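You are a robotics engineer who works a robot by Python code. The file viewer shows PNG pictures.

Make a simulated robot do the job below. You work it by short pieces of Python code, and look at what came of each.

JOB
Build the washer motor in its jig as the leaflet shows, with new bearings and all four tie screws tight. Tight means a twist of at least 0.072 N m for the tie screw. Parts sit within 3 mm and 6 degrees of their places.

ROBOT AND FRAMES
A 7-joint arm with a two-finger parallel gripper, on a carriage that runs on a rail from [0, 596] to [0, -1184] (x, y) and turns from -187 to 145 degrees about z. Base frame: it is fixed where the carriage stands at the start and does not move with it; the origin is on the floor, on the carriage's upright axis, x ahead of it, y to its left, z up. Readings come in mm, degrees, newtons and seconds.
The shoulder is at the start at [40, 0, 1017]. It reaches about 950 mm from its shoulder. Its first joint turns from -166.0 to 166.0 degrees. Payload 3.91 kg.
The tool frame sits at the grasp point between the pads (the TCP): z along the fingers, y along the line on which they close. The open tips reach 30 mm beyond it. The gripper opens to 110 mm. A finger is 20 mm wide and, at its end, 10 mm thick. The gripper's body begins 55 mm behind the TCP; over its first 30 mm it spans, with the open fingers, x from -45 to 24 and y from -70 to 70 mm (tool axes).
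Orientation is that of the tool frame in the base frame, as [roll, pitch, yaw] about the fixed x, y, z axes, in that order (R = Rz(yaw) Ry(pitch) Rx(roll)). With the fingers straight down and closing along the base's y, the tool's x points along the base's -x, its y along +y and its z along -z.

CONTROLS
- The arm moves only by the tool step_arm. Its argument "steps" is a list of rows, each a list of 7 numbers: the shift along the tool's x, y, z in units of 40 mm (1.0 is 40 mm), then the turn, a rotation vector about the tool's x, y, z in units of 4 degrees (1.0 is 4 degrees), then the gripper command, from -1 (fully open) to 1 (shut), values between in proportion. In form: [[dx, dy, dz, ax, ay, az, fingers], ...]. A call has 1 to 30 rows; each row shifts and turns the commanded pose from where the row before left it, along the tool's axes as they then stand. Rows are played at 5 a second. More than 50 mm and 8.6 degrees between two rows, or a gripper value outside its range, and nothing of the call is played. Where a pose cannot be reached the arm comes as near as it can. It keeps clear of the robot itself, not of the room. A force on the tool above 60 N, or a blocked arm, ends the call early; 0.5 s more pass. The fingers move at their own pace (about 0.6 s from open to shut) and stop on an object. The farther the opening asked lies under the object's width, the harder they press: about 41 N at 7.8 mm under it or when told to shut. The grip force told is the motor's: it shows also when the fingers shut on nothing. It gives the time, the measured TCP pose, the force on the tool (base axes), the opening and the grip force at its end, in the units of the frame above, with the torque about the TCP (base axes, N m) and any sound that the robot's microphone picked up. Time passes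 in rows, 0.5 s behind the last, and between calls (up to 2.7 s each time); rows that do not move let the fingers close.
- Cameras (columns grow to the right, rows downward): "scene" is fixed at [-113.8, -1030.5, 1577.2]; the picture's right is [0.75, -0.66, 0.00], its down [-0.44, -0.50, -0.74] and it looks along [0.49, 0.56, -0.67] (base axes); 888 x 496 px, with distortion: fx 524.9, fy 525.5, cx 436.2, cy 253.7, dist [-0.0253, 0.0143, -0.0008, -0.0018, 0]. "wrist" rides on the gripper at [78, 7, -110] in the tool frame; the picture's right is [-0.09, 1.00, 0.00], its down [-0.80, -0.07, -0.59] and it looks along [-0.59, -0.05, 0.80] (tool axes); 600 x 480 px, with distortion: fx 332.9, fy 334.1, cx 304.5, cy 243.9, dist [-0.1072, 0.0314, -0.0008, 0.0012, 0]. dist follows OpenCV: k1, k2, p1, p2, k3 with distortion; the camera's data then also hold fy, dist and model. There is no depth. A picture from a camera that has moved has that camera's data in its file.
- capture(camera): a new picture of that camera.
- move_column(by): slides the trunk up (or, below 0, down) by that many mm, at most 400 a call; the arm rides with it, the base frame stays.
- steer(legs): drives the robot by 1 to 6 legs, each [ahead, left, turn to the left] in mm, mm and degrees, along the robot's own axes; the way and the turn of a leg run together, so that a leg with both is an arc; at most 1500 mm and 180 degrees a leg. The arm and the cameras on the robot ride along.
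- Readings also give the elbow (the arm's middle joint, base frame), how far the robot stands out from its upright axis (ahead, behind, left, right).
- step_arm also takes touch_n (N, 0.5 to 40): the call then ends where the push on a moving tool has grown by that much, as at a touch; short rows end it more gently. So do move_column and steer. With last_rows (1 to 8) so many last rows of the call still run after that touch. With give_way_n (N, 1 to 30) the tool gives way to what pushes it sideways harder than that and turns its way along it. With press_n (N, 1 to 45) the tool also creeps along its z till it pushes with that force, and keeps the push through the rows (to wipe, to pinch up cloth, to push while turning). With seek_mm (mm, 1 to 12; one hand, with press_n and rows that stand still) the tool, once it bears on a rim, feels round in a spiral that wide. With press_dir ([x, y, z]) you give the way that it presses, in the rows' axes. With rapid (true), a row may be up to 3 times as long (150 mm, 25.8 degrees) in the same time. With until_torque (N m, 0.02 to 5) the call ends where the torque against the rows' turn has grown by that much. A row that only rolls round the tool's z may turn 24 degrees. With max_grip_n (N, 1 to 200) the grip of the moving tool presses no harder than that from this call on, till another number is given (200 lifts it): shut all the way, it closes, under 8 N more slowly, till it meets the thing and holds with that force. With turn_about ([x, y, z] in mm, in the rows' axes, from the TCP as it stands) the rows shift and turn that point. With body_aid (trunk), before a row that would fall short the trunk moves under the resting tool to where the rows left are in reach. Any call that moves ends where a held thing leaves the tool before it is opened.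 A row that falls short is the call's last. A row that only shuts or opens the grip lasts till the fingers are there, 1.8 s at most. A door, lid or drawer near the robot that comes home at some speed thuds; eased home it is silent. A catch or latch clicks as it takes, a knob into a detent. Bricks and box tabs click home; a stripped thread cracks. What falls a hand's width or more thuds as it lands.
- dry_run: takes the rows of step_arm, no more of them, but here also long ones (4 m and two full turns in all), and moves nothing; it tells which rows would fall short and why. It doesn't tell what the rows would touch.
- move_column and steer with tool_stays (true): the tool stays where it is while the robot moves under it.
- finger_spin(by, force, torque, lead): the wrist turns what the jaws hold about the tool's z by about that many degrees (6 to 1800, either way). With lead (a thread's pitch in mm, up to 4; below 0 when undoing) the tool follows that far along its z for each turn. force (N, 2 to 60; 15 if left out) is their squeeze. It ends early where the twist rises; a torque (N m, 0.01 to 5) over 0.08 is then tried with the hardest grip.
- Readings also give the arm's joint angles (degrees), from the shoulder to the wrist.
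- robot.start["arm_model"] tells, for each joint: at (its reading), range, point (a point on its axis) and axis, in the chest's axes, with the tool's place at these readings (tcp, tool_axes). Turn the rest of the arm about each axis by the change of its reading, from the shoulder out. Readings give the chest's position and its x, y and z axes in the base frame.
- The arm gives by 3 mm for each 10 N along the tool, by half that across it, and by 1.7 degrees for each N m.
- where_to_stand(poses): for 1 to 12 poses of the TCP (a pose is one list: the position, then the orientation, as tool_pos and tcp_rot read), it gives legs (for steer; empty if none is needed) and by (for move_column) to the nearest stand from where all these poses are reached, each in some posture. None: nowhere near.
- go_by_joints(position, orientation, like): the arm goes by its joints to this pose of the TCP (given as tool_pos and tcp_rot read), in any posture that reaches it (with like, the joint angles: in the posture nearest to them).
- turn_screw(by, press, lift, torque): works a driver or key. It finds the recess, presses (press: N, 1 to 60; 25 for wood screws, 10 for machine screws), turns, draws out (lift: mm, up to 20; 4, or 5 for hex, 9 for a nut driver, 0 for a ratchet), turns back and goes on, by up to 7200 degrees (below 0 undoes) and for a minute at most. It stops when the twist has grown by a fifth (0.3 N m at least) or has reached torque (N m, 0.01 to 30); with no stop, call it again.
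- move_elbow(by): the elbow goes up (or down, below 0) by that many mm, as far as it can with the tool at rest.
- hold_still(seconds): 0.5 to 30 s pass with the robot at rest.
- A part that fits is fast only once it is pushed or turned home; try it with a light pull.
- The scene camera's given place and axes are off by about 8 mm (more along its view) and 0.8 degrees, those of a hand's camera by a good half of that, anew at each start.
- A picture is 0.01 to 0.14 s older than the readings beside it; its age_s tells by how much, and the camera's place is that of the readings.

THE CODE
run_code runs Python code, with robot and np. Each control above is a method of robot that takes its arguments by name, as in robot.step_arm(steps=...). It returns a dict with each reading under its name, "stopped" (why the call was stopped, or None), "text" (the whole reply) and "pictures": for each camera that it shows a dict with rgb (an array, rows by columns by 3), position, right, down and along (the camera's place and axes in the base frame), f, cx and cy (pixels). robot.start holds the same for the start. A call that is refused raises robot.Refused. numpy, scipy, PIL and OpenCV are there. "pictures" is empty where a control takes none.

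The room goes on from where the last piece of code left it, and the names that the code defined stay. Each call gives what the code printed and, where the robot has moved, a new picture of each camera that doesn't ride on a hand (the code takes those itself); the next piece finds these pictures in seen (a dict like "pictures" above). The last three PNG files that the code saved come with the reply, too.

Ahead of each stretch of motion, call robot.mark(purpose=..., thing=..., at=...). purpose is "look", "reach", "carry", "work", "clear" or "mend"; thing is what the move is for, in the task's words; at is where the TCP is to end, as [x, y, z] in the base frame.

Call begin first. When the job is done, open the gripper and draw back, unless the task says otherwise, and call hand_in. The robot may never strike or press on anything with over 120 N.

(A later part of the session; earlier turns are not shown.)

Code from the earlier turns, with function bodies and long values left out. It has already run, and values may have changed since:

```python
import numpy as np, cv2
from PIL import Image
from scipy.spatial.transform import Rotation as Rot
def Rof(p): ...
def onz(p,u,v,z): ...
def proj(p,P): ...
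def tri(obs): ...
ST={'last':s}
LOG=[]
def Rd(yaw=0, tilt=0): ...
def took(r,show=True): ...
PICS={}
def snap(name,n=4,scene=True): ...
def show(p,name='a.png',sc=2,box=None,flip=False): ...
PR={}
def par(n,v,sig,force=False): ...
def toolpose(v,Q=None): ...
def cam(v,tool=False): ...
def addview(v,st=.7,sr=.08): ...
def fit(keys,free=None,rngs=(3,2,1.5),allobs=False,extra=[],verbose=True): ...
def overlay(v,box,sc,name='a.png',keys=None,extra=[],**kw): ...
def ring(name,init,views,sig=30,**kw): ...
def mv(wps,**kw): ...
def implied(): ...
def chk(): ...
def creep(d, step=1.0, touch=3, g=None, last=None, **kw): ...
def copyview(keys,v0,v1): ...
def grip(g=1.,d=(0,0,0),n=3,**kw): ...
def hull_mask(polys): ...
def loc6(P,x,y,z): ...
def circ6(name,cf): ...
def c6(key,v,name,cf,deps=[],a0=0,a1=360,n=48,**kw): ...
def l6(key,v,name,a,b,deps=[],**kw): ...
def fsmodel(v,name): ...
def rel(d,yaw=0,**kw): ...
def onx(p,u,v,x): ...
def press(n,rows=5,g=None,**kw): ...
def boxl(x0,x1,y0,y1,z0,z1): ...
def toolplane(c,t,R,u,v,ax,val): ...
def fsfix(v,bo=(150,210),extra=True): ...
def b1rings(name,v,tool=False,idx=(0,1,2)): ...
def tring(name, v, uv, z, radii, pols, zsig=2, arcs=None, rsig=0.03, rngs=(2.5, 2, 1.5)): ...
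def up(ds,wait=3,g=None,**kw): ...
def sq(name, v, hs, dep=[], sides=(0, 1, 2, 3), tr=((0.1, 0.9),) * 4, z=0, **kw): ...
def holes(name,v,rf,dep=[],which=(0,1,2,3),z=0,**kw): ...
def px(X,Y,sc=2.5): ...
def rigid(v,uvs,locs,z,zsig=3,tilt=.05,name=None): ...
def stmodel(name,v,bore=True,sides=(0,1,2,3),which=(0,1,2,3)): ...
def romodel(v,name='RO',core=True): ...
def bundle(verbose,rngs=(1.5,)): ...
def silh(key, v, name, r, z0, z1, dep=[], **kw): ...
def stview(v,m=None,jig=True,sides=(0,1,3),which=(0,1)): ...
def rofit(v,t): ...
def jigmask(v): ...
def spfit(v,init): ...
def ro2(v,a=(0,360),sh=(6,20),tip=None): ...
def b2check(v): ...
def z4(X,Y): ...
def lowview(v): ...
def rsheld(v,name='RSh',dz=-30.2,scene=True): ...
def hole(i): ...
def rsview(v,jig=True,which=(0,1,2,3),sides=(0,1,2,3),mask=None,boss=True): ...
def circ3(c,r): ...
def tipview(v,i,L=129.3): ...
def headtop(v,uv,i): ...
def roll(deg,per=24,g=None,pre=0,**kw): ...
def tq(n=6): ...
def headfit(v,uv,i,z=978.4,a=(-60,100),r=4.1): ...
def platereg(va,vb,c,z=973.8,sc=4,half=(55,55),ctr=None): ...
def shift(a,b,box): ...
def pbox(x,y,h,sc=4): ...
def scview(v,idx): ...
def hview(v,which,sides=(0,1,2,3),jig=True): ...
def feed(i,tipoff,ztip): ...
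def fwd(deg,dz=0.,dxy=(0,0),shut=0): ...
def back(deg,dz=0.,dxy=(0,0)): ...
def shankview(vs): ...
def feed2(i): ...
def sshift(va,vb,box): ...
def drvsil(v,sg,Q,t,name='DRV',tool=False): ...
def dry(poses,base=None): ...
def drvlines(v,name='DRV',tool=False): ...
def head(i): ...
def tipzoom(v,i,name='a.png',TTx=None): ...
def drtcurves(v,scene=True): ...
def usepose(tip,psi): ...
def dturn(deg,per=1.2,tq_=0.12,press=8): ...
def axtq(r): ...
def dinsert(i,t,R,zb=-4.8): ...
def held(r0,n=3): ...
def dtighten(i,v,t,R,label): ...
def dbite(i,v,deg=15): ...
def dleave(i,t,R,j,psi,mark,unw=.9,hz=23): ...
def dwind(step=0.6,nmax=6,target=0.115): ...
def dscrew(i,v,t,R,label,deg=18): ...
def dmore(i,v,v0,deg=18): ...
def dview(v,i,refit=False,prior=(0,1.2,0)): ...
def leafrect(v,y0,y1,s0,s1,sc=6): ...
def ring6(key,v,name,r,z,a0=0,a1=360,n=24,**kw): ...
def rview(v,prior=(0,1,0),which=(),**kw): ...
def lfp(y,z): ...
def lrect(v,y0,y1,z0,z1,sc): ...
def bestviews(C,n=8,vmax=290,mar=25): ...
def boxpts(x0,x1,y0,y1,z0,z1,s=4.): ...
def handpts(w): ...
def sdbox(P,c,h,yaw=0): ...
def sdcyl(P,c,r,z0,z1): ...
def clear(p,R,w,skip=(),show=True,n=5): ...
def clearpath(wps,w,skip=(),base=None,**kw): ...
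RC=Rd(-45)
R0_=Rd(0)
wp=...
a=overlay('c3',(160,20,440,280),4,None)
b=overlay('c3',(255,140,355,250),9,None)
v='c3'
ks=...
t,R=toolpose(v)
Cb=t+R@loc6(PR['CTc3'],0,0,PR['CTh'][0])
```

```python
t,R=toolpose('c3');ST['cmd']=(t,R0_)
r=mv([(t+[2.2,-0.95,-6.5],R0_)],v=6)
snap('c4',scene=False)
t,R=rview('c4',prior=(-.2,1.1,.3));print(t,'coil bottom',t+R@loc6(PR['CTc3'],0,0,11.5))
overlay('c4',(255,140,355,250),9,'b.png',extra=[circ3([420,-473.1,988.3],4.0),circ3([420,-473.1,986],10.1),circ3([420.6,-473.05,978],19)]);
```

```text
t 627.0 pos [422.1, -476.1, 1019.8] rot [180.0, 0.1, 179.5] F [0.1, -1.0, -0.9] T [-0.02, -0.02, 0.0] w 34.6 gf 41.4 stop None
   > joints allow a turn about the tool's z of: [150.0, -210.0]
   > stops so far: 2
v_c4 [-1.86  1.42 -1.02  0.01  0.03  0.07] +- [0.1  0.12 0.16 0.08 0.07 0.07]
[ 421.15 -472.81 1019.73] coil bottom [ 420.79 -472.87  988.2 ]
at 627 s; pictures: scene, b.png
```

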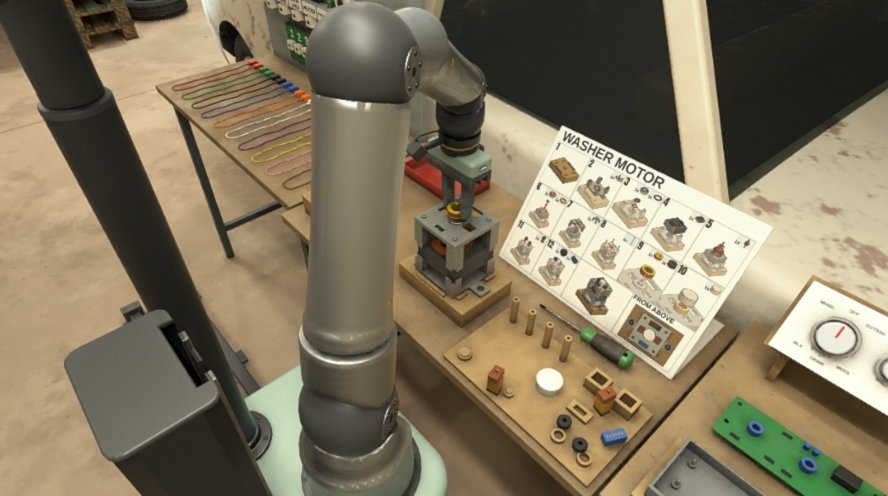

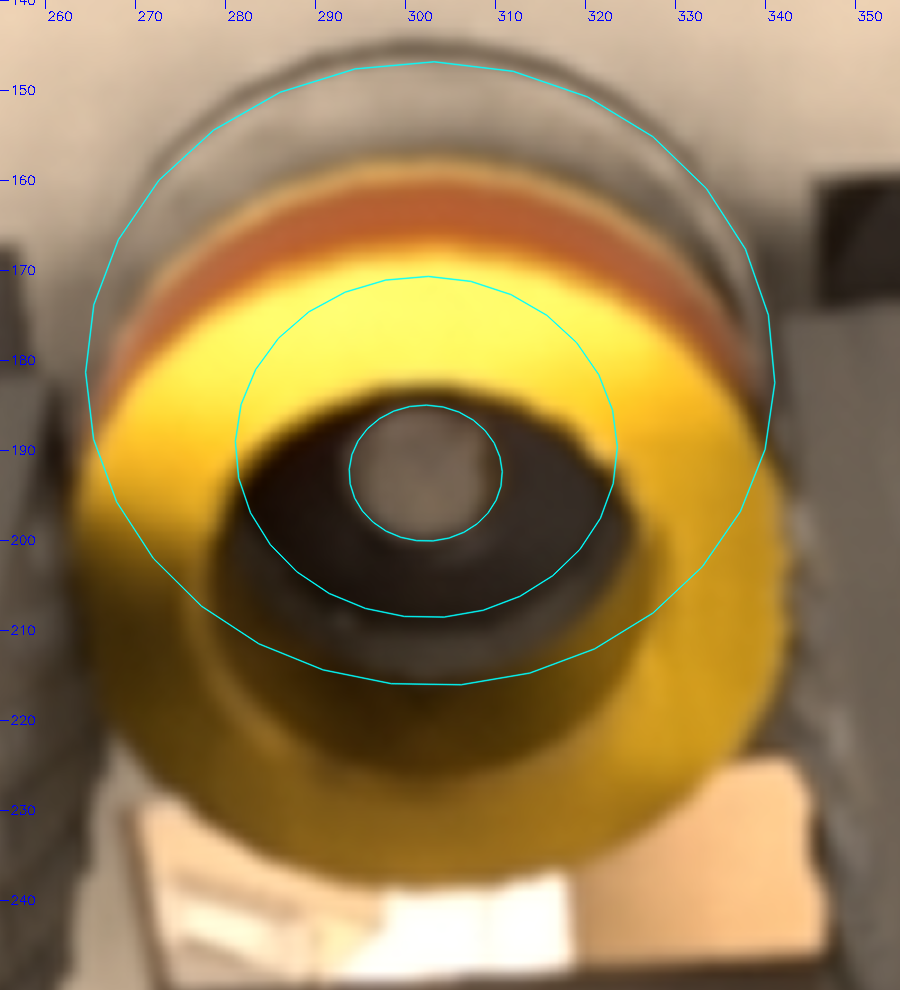

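```python
t,R=toolpose('c4');ST['cmd']=(t,R0_)
p,R=ST['cmd']
ds=[(-0.7,-0.35,-1.0)]+[(0,0,-1.0)]*12
rows=[[*map(float,R.T@np.array(d)/40),0,0,0,1.0] for d in ds]
r=took(robot.step_arm(steps=rows,touch_n=4))
print(r['text'])
snap('c5',scene=False)
t,R=rview('c5',prior=(-1,1.2,0));print(t,'coil bottom',t+R@loc6(PR['CTc3'],0,0,11.5))
overlay('c5',(255,140,355,250),9,'b.png',extra=[circ3([420,-473.1,988.3],4.0),circ3([420,-473.1,986],10.1),circ3([420.6,-473.05,978],19)]);
```

```text
t 630.0 pos [420.4, -475.6, 1011.1] rot [180.0, 0.1, 179.5] F [0.4, -0.5, 0.1] T [0.04, 0.01, 0.0] w 34.6 gf 41.4 stop stopped in row 13: the force on the tool changed by as much as was asked; the commanded pose now lies on the row's line, as far along as the tool got
   > joints allow a turn about the tool's z of: [150.0, -210.0]
   > stops so far: 2
   > stopped in row 13: the force on the tool changed by as much as was asked; the commanded pose now lies on the row's line, as far along as the tool got
time: 630.0
tool_pos: [420.4, -475.6, 1011.1]
tcp_rot: [180.0, 0.1, 179.5]
wrist_force: [0.4, -0.5, 0.1]
ft_torque: [0.04, 0.01, 0.0]
grip_width: 34.6
grasp_force: 41.4
joint angles: [-28.0, 12.5, 2.0, 111.3, -0.7, 56.2, 31.2]
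elbow: [145.3, -637.5, 1383.9]
joints allow a turn about the tool's z of: [150.0, -210.0]
trunk travel left (down, up): [-467.0, 123.0]
robot x, y, heading: [1.2, -692.2, 0.3]
stands out: [478.0, 209.0, 1503.0, 698.0]
chest position: [0.3, -695.5, 1021.5]
chest axes: [[1.0, 0.0058, 0.0], [-0.0058, 1.0, 0.0], [0.0, 0.0, 1.0]]
stops so far: 2
stopped in row 13: the force on the tool changed by as much as was asked; the commanded pose now lies on the row's line, as far along as the tool got
v_c5 [-0.67  1.97  0.35  0.01  0.02  0.09] +- [0.09 0.11 0.14 0.08 0.07 0.07]
[ 420.32 -473.52 1010.31] coil bottom [ 419.93 -473.6   978.79]
at 630 s; pictures: scene, b.png
```

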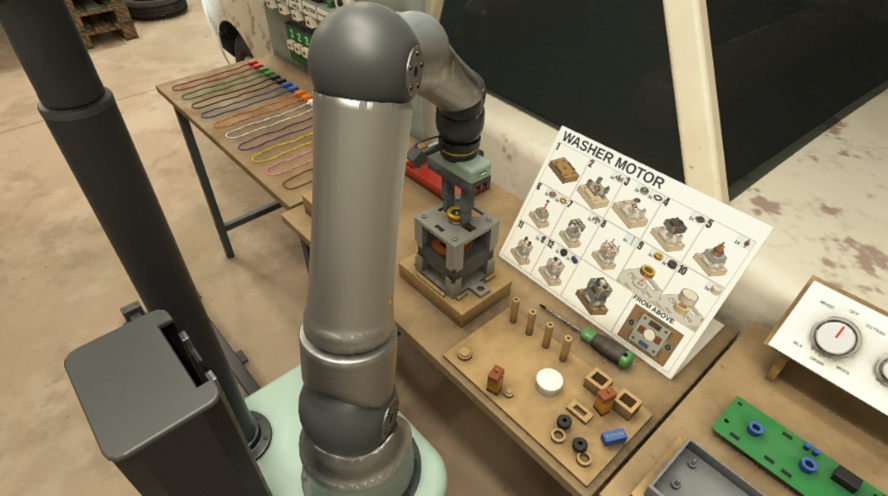

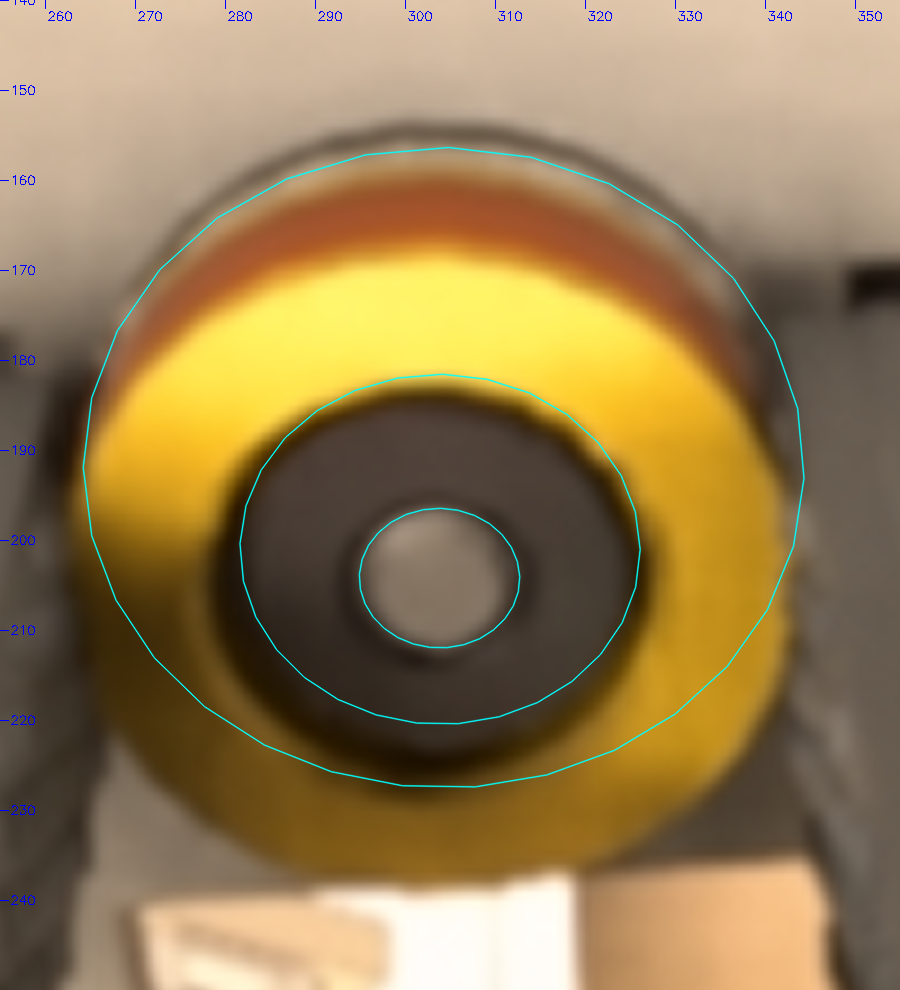

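```python
ims=[]
for v in('m10','c4','c5'):
    uv=proj(cam(v),[420,-473.1,987])[0]
    ims.append(overlay(v,(uv[0]-30,uv[1]-30,uv[0]+30,uv[1]+30),10,None,keys=[],extra=[circ3([420,-473.1,988.3],10.1)],gamma=.6)[:590,:590])
Image.fromarray(np.hstack(ims)).save('a.png')
print(PR['MAG'],PR['MGT'])
show(PICS['S_c1'],'b.png',8,(410,180,510,260))
```

```text
[ 589.28 -448.32  806.85   10.21    4.69  799.78] [   0.56   -0.72   25.7  -122.61  122.61   -9.64]
at 630 s; pictures: a.png, b.png
```

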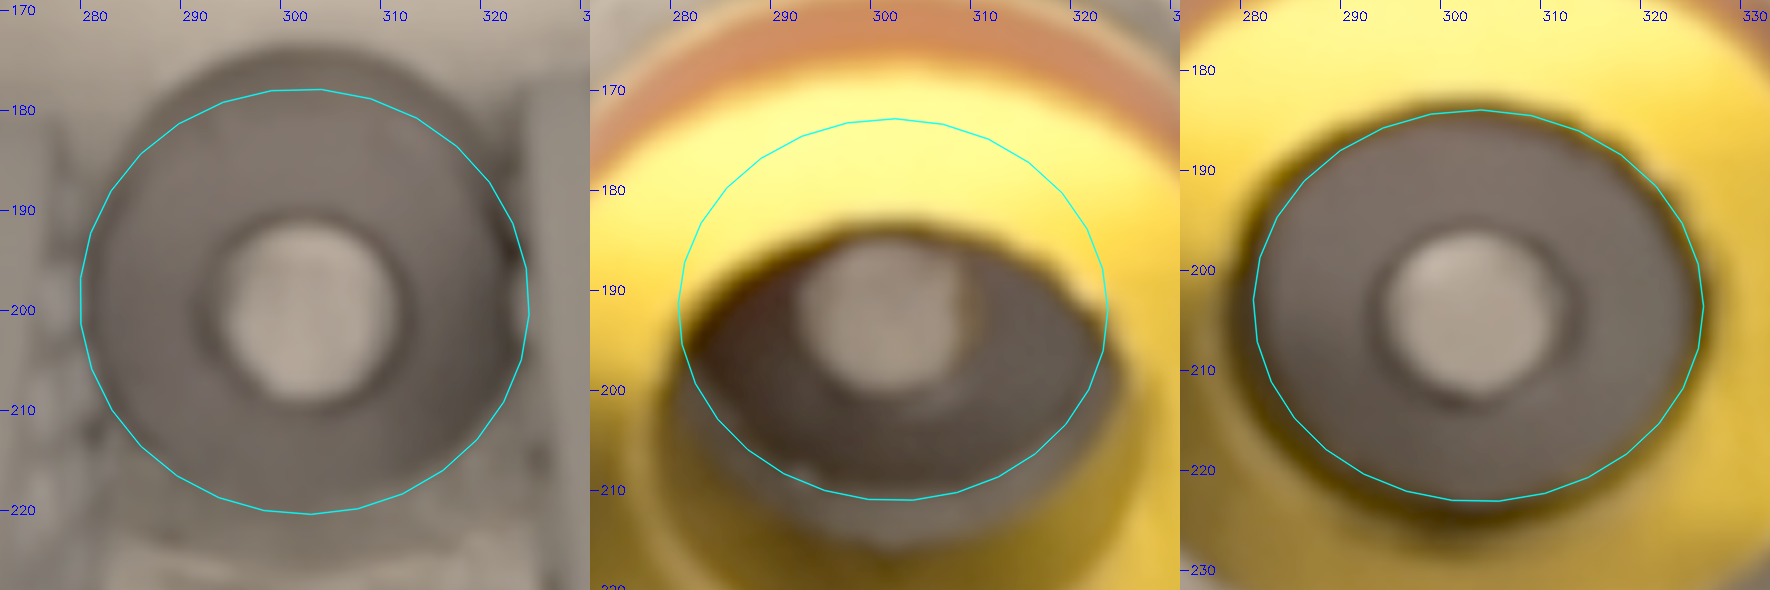

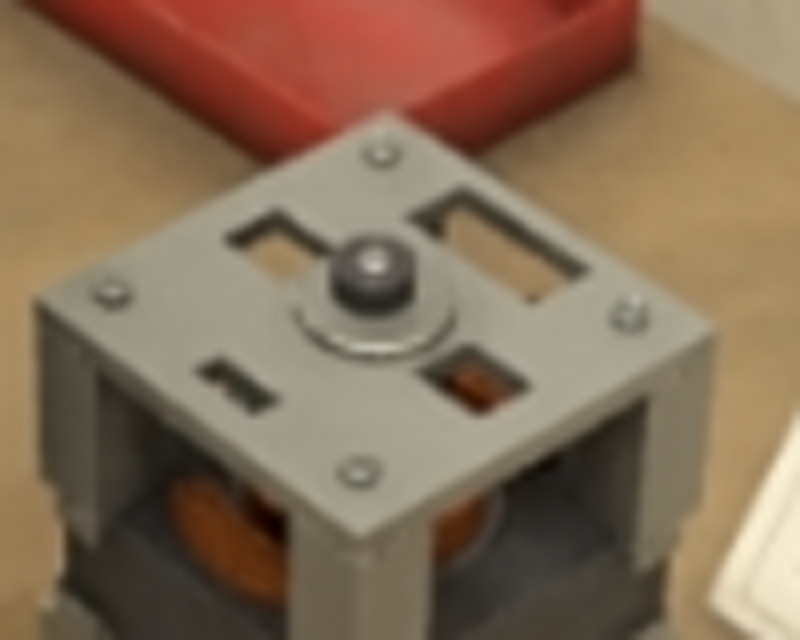

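```python
robot.mark(purpose='work',thing='tacho coil',at=[420,-473,1009])
r=press(10,rows=6)
print(r['text'])
snap('c6',scene=False)
t,R=rview('c6',prior=(-1,1.2,0));print(t,'coil bottom',t+R@loc6(PR['CTc3'],0,0,11.5))
overlay('c6',(255,140,355,250),9,'b.png',extra=[circ3([420,-473.1,988.3],4.0),circ3([420.6,-473.05,978],19)]);
```

```text
t 631.4 pos [420.4, -475.7, 1010.9] rot [179.9, 0.1, 179.7] F [-0.1, -0.8, 9.3] T [0.08, 0.07, 0.0] w 34.6 gf 40.9 stop None
   > mean force: [-0.54, -1.03, 9.32]
   > joints allow a turn about the tool's z of: [150.0, -210.0]
   > stops so far: 2
time: 631.4
tool_pos: [420.4, -475.7, 1010.9]
tcp_rot: [179.9, 0.1, 179.7]
wrist_force: [-0.1, -0.8, 9.3]
mean force: [-0.54, -1.03, 9.32]
ft_torque: [0.08, 0.07, 0.0]
grip_width: 34.6
grasp_force: 40.9
joint angles: [-27.9, 12.5, 2.1, 111.3, -0.5, 56.0, 31.0]
elbow: [145.2, -637.9, 1388.0]
joints allow a turn about the tool's z of: [150.0, -210.0]
trunk travel left (down, up): [-467.0, 123.0]
robot x, y, heading: [1.2, -692.2, 0.3]
stands out: [478.0, 209.0, 1503.0, 698.0]
chest position: [-0.1, -695.8, 1021.5]
chest axes: [[1.0, 0.0058, 0.0004], [-0.0058, 1.0, 0.0003], [-0.0004, -0.0003, 1.0]]
stops so far: 2
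v_c6 [-0.06  0.97  0.09 -0.    0.01  0.08] +- [0.09 0.1  0.14 0.08 0.07 0.07]
[ 420.33 -473.61 1010.18] coil bottom [ 419.96 -473.57  978.66]
at 631 s; pictures: scene, b.png
```

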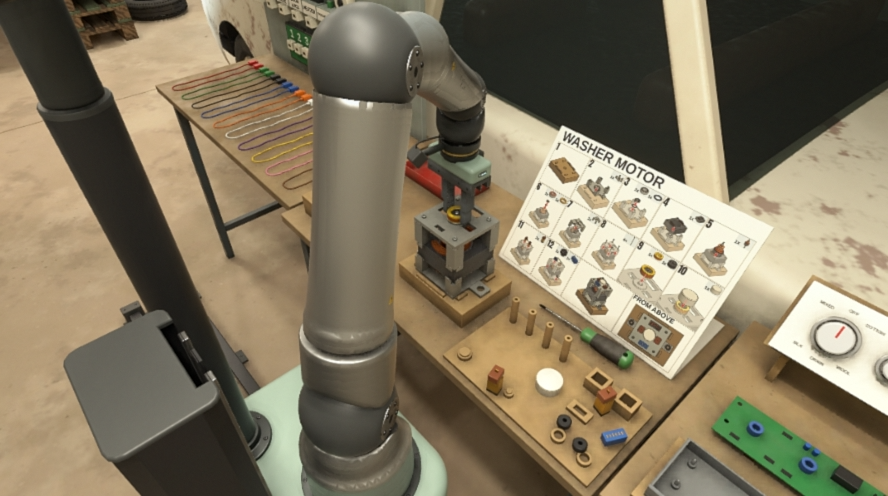

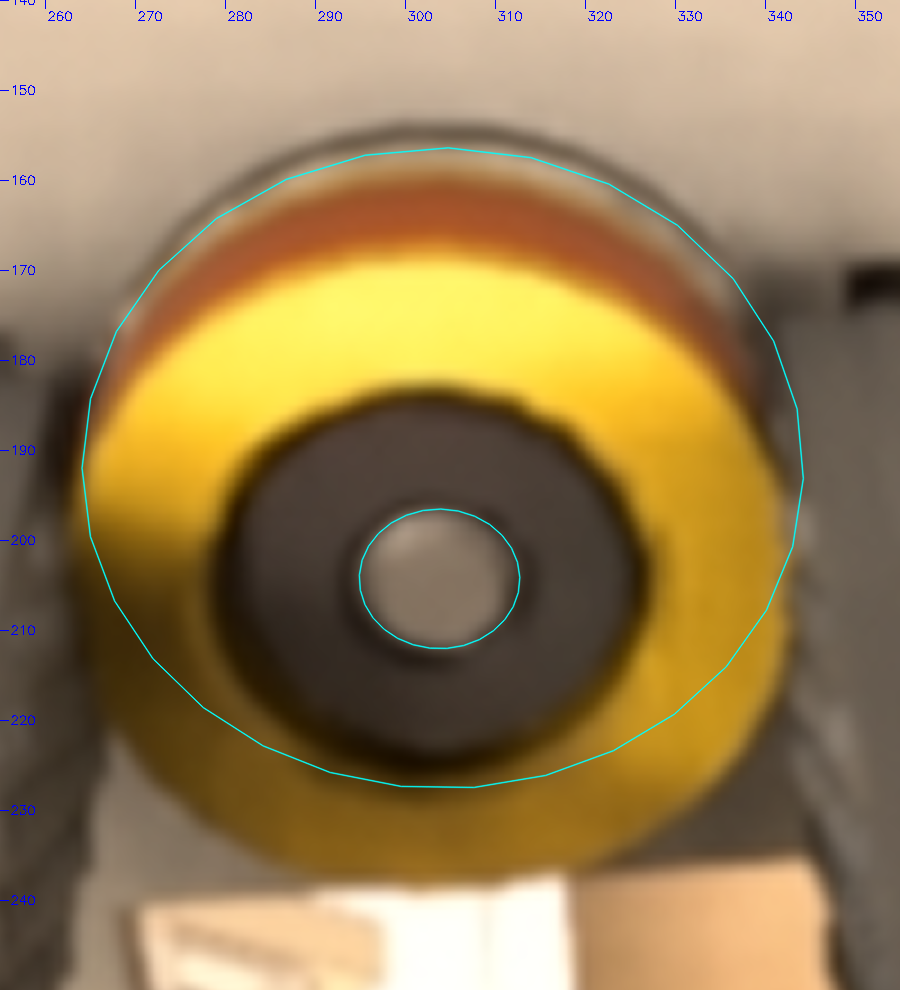

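```python
for i,l in enumerate(LOG):
    if 'heard' in l['text']:
        print(i,l.get('time'),l.get('tool_pos'),l.get('wrist_force'),[x for x in l['text'].split('\n') if 'heard' in x],'| prev',LOG[i-1].get('tool_pos'),LOG[i-1].get('wrist_force'),LOG[i-1].get('grip_width'))
print()
for i,l in enumerate(LOG):
    f=l.get('wrist_force')
    if f and f[2]>6 and l['time']<300: print(i,l['time'],l['tool_pos'],f,l.get('grip_width'),'heard' in l['text'])
```

```text
251 607.9 [420.8, -468.7, 1011.4] [0.1, 0.7, 0.0] ['heard: snap'] | prev [420.6, -470.4, 1022.4] [1.6, 0.4, -1.3] 18.4
252 608.6 [421.0, -470.3, 1013.7] [1.2, 0.6, -0.9] ['heard: pop'] | prev [420.8, -468.7, 1011.4] [0.1, 0.7, 0.0] 18.4
256 613.8 [420.2, -469.7, 1012.1] [-0.7, -0.2, 5.5] ['heard: snap'] | prev [419.7, -470.5, 1020.7] [0.3, 1.8, 0.7] 18.4

27 52.9 [418.9, -473.3, 884.4] [-2.9, -0.7, 30.0] 33.7 False
49 96.3 [420.3, -474.6, 964.5] [-1.8, 2.2, 10.2] 39.4 False
66 131.5 [421.5, -475.4, 990.4] [-1.9, 0.9, 19.5] 30.5 False
76 151.8 [420.5, -473.6, 1003.4] [-2.1, -0.7, 15.6] 37.6 False
at 631 s; pictures: none, as the robot has not moved
```

```python
r=press(20,rows=6)
F=r['wrist_force'][2];print([x for x in r['text'].split('\n') if 'heard' in x])
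snap('c7',scene=False)
t,R=rview('c7',prior=(-0,1.0,0));print(t,'coil bottom',t+R@loc6(PR['CTc3'],0,0,11.5))
ks=ring6('CTo','c7','CTc7',18.08,0,n=48,tool=True,mask='none')+ring6('CTi','c7','CTc7',10.92,0,n=36,tool=True,mask='none')
par('CTc7',PR['CTc3'],np.array([3,3,1,2,1,.01]),force=True);fit(ks,free=['CTc7'])
```

```text
t 632.8 pos [420.4, -475.7, 1010.9] rot [179.8, 0.3, 179.6] F [-1.2, -1.1, 19.5] T [0.01, 0.08, -0.01] w 34.6 gf 41.1 stop None
   > mean force: [-1.42, -1.61, 18.13]
   > joints allow a turn about the tool's z of: [150.0, -210.0]
   > stops so far: 2
[]
v_c7 [ 0.06  1.28  0.31 -0.    0.01  0.1 ] +- [0.09 0.11 0.15 0.08 0.07 0.07]
[ 420.26 -473.68 1010.14] coil bottom [ 419.99 -473.62  978.61]
CTc7 [ 0.85 -0.07 20.04  0.09 -1.46  0.  ] +- [0.4  0.12 0.64 1.18 0.78 0.01]
at 633 s; pictures: scene
```

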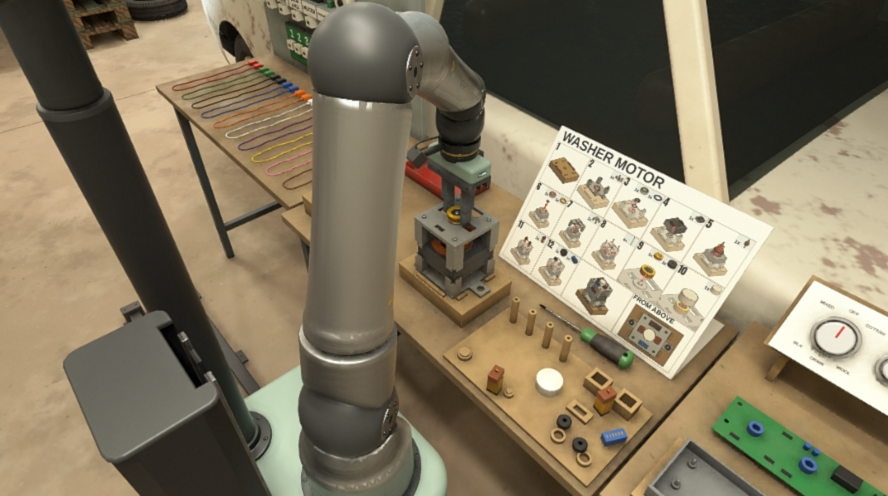

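```python
for nm,C in [('cap',(372,-767,826)),('br1',(298,-705,845)),('br2',(410,-852,845)),('g1',(338,-828,815)),('g2',(325,-870,815)),('plug',(378,-900,820))]:
    print(nm,[(d,v+('*' if 'v_'+v in PR else '')) for d,v,uv in bestviews(np.array(C,float),14)])
show(PICS['s3'],'a.png',2);show(PICS['s4'],'b.png',2);show(PICS['S_c7'],'c.png',7,(470,340,660,490))
```

```text
cap [(149, 'b2*'), (167, 'd2'), (167, 'd3'), (167, 'd21'), (189, 's4g'), (190, 's3g'), (193, 's2g'), (194, 's1g'), (199, 's4*'), (203, 's3*'), (206, 's2*'), (208, 's1*'), (209, 'd1*'), (288, 's1i*')]
br1 [(124, 'b2*'), (226, 's1i*'), (257, 'd1*'), (302, 't1'), (308, 's3k0'), (310, 's1h*'), (313, 's3h2*'), (317, 's3h*'), (335, 's1j*'), (335, 't0*'), (335, 't2*'), (339, 't3*'), (339, 't4*'), (339, 't5*')]
br2 [(124, 'd1*'), (201, 's3g'), (202, 's4g'), (210, 's4*'), (215, 's3*'), (218, 's2*'), (384, 's1h*'), (439, 'd6*'), (441, 'd7*'), (443, 'd5*'), (444, 'd8*'), (448, 'd13*'), (451, 'd9*'), (452, 'd12*')]
g1 [(353, 's1j*'), (353, 't0*'), (354, 't2*'), (359, 't3*'), (359, 't4*'), (360, 't5*'), (364, 's1h*'), (387, 's4j*'), (445, 'd6*'), (446, 'd7*'), (449, 'd5*'), (450, 'd8*'), (454, 'd13*'), (457, 'd9*')]
g2 [(399, 's4j*'), (457, 'd18a*'), (461, 'd14*'), (461, 'd15*'), (463, 'd18*'), (469, 'd11*'), (470, 'd10*'), (491, 'd18b*'), (501, 'd19*'), (502, 'd20a*'), (507, 'd16b*'), (510, 'd20*'), (511, 'd17*'), (533, 'd20b*')]
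plug [(206, 's4g'), (213, 's4*'), (219, 's3*'), (466, 'd13*'), (468, 'd18a*'), (470, 'd9*'), (471, 'd12*'), (474, 'd14*'), (475, 'd15*'), (475, 'd18*'), (483, 'd11*'), (484, 'd10*'), (504, 'd18b*'), (515, 'd19*')]
Traceback (most recent call last):
  File "code207", line 3, in <module>
    show(PICS['s3'],'a.png',2);show(PICS['s4'],'b.png',2);show(PICS['S_c7'],'c.png',7,(470,340,660,490))
                                                               ~~~~^^^^^^^^
KeyError: 'S_c7'
at 633 s; pictures: a.png, b.png
```

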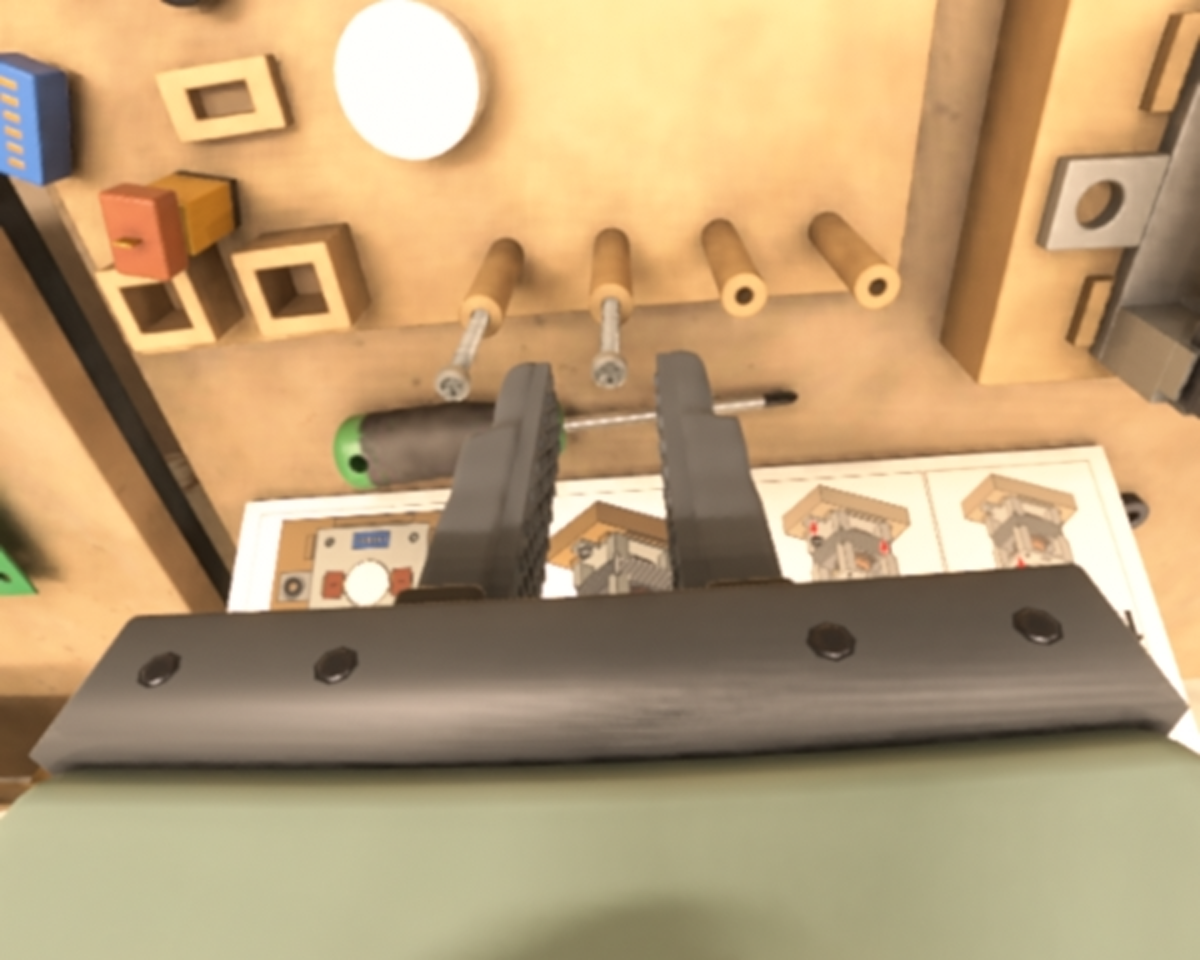

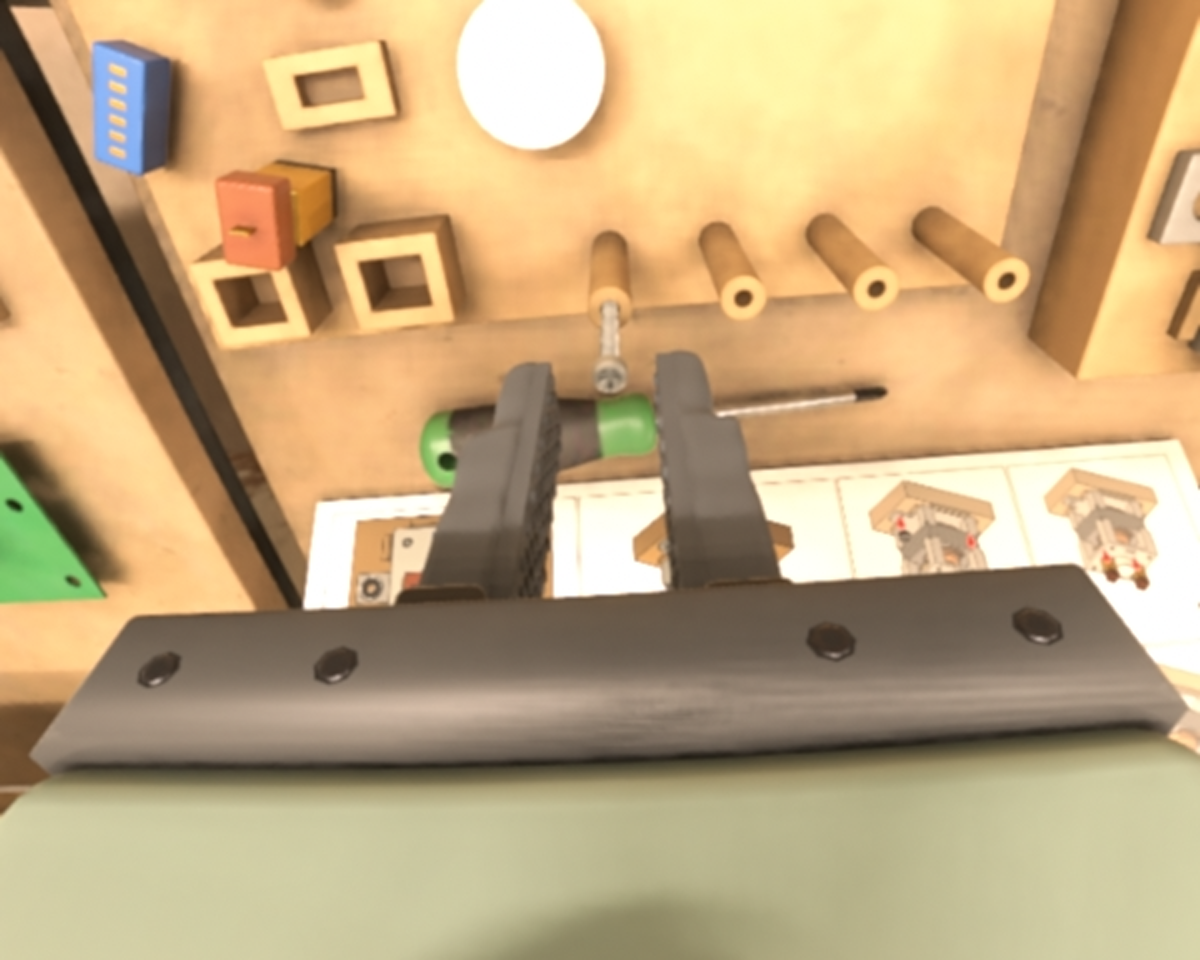

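```python
show(PICS['b2'],'a.png',2);show(PICS['d1'],'b.png',2);show(PICS['S_c3'],'c.png',7,(470,340,660,490))
```

```text
at 633 s; pictures: a.png, b.png, c.png
```

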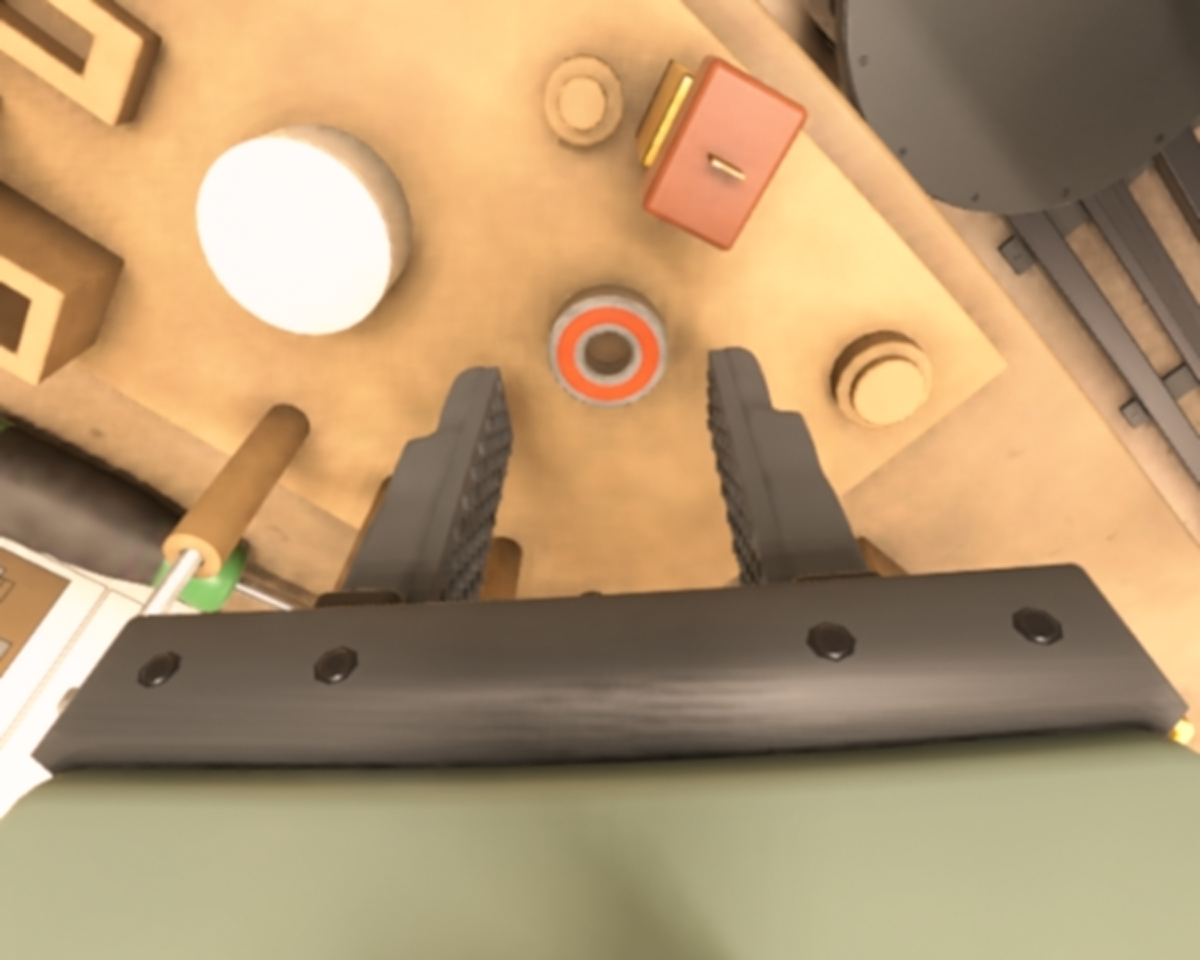

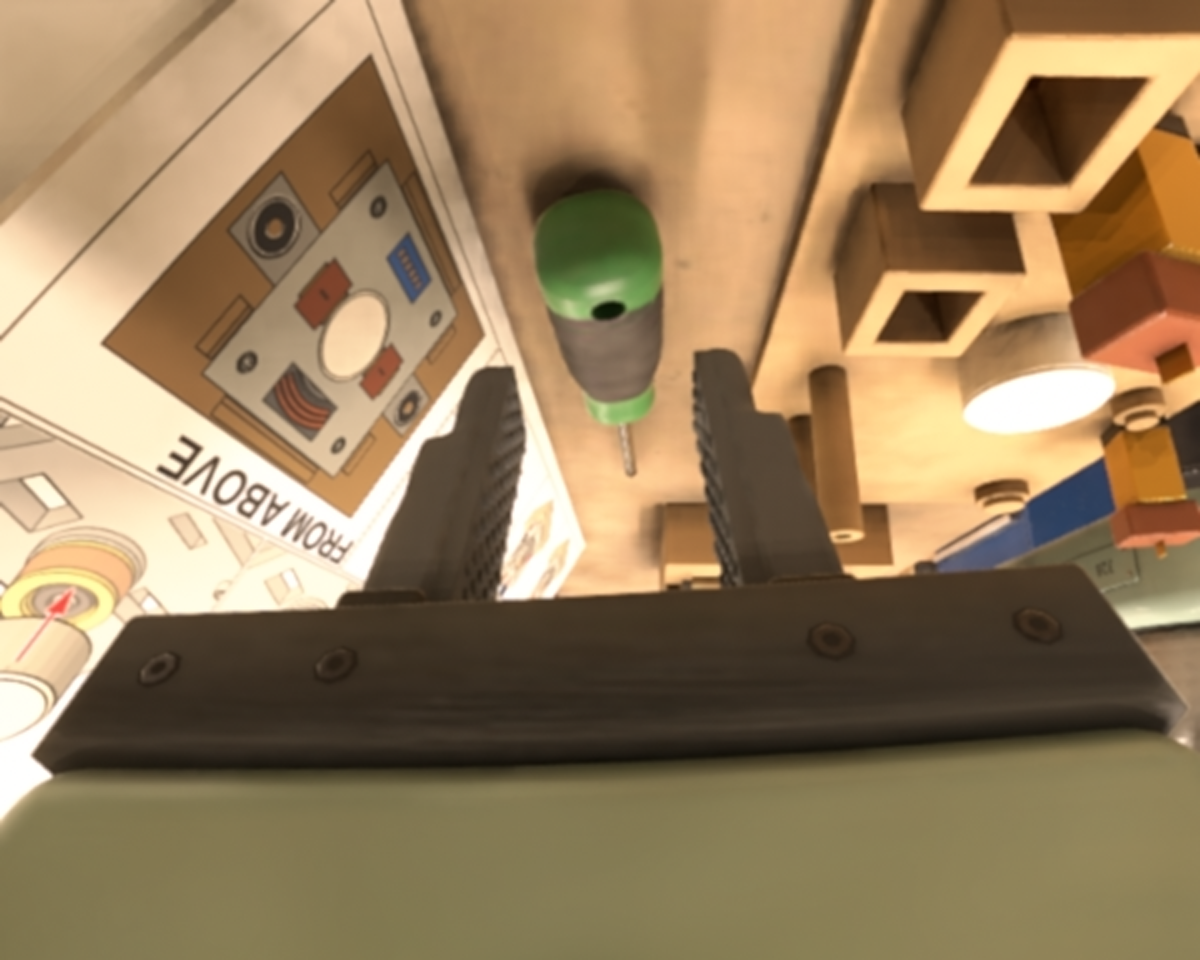

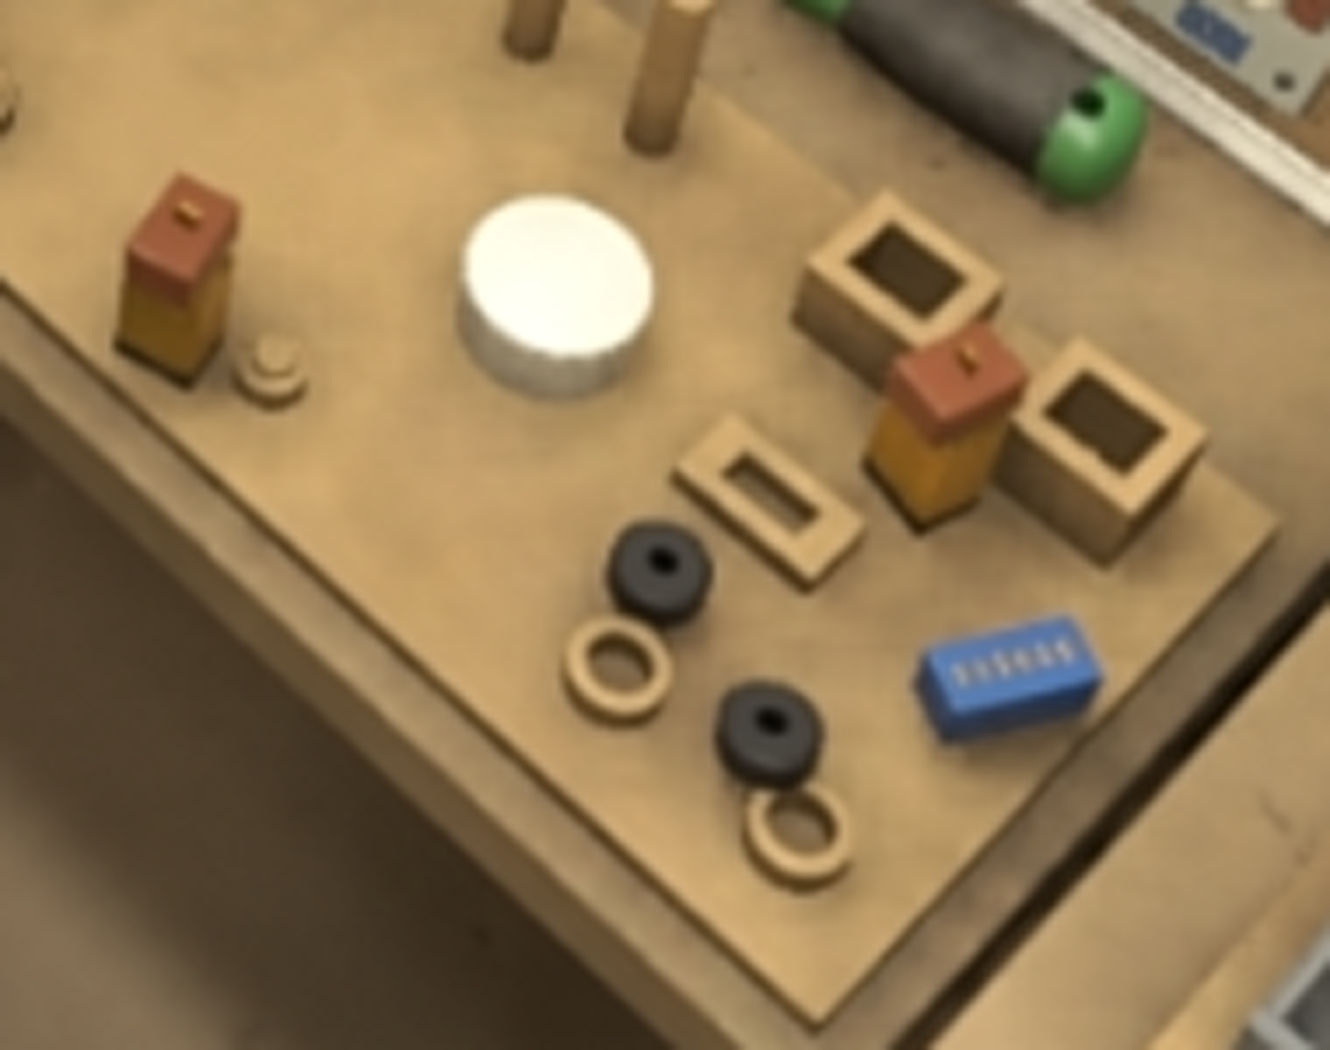

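```python
X,e=tri([(cam('b2'),147,117),(cam('s3'),204,39),(cam('d1'),519,199),(cam('S_c3'),470+558/7,340+275/7)]);print(X,e)
ks=ring('CAP',[*X,21.5],['b2','s3','d1','S_c3','s2'],pol=-1,n=48)
fit(ks,free=['CAP'],rngs=(5,3,2))
ims=[]
for v in['b2','s3','d1','S_c3']:
    uv=proj(cam(v),PR['CAP'][:3])[0];d=((PR['CAP'][:3]-cam(v)['position'])@Rof(cam(v)))[2];s=36*PICS[v]['f']/d
    c=PR['CAP']
    ims.append(cv2.resize(overlay(v,(uv[0]-s,uv[1]-s,uv[0]+s,uv[1]+s),300/s,None,keys=ks,extra=[circ3([c[0],c[1],808],22.2)],tick=1000),(600,600)))
Image.fromarray(np.vstack([np.hstack(ims[:2]),np.hstack(ims[2:])])).save('a.png')
```

```text
[ 371.64 -762.49  827.02] [0.23, 0.9, 0.97, 1.54]
CAP [ 372.64 -761.78  828.39   22.36] +- [0.1  0.1  0.17 0.07]
at 633 s; pictures: a.png
```

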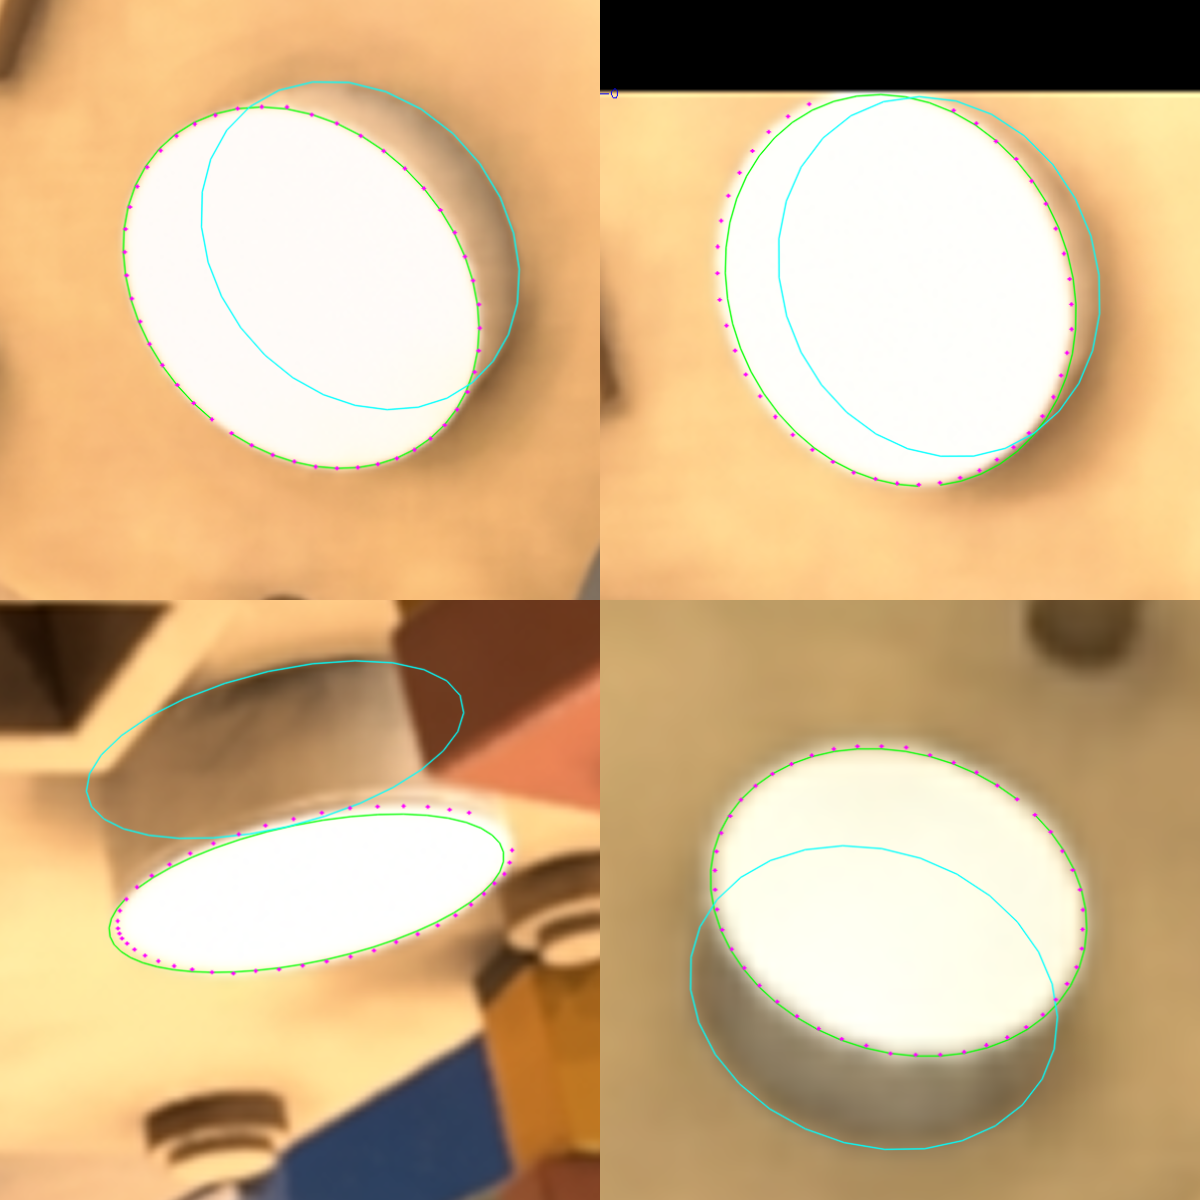

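```python
SS='S_c3'
def sz(u,v): return (470+(u+.5)/7-.5,340+(v+.5)/7-.5)
def w2(u,v): return ((u+.5)/2-.5,(v+.5)/2-.5)
for z in(848,851,854):
    print(z,np.array([onz(cam('b2'),*w2(*q),z) for q in[(709,55),(806,112),(727,250),(644,205)]]).mean(0),np.array([onz(cam(SS),*sz(*q),z) for q in[(184,175),(240,210),(182,280),(128,245)]]).mean(0))
print(np.array([onz(cam('b2'),*w2(*q),851) for q in[(709,55),(806,112),(727,250),(644,205)]]))
for z in(848,851,854):
    print(z,np.array([onz(cam('s4'),*w2(*q),z) for q in[(217,175),(271,178),(280,270),(224,262)]]).mean(0),np.array([onz(cam(SS),*sz(*q),z) for q in[(893,362),(982,322),(1027,378),(940,422)]]).mean(0))
print(np.array([onz(cam('s4'),*w2(*q),851) for q in[(217,175),(271,178),(280,270),(224,262)]]))
for z in(822,826,830):
    print(z,np.array([onz(cam('s4'),*w2(*q),z) for q in[(93,42),(146,60),(139,175),(95,158)]]).mean(0),np.array([onz(cam(SS),*sz(*q),z) for q in[(922,655),(1068,618),(1100,672),(950,712)]]).mean(0))
print(np.array([onz(cam('s4'),*w2(*q),826) for q in[(93,42),(146,60),(139,175),(95,158)]]))
for q in[(663,560),(771,720)]: print([onz(cam(SS),*sz(*q),z) for z in(818,822,826)])
for q in[(617,660),(800,828)]: print([onz(cam(SS),*sz(*q),z) for z in(812,815)])
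```

```text
848 [ 297.83 -704.09  848.  ] [ 304.06 -701.55  848.  ]
851 [ 297.7  -704.77  851.  ] [ 302.34 -702.88  851.  ]
854 [ 297.57 -705.46  854.  ] [ 300.63 -704.21  854.  ]
[[ 287.39 -717.79  851.  ]
 [ 282.58 -699.19  851.  ]
 [ 308.38 -692.33  851.  ]
 [ 312.44 -709.79  851.  ]]
848 [ 402.76 -854.6   848.  ] [ 408.96 -846.19  848.  ]
851 [ 402.14 -852.92  851.  ] [ 406.8  -846.91  851.  ]
854 [ 401.53 -851.24  854.  ] [ 404.65 -847.64  854.  ]
[[ 387.29 -857.14  851.  ]
 [ 390.33 -840.72  851.  ]
 [ 417.91 -848.04  851.  ]
 [ 413.05 -865.78  851.  ]]
822 [ 367.73 -899.49  822.  ] [ 372.89 -891.91  822.  ]
826 [ 367.59 -896.74  826.  ] [ 370.31 -892.6   826.  ]
830 [ 367.45 -893.99  830.  ] [ 367.73 -893.29  830.  ]
[[ 348.48 -895.09  826.  ]
 [ 355.15 -880.6   826.  ]
 [ 386.95 -899.19  826.  ]
 [ 379.77 -912.08  826.  ]]
[array([ 337.76, -823.57,  818.  ]), array([ 335.38, -824.62,  822.  ]), array([ 333.  , -825.67,  826.  ])]
[array([ 324.66, -864.08,  818.  ]), array([ 322.35, -864.91,  822.  ]), array([ 320.05, -865.74,  826.  ])]
[array([ 313.84, -830.94,  812.  ]), array([ 312.17, -831.69,  815.  ])]
[array([ 312.56, -882.55,  812.  ]), array([ 310.9, -883.1,  815. ])]
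at 633 s; pictures: none, as the robot has not moved
```

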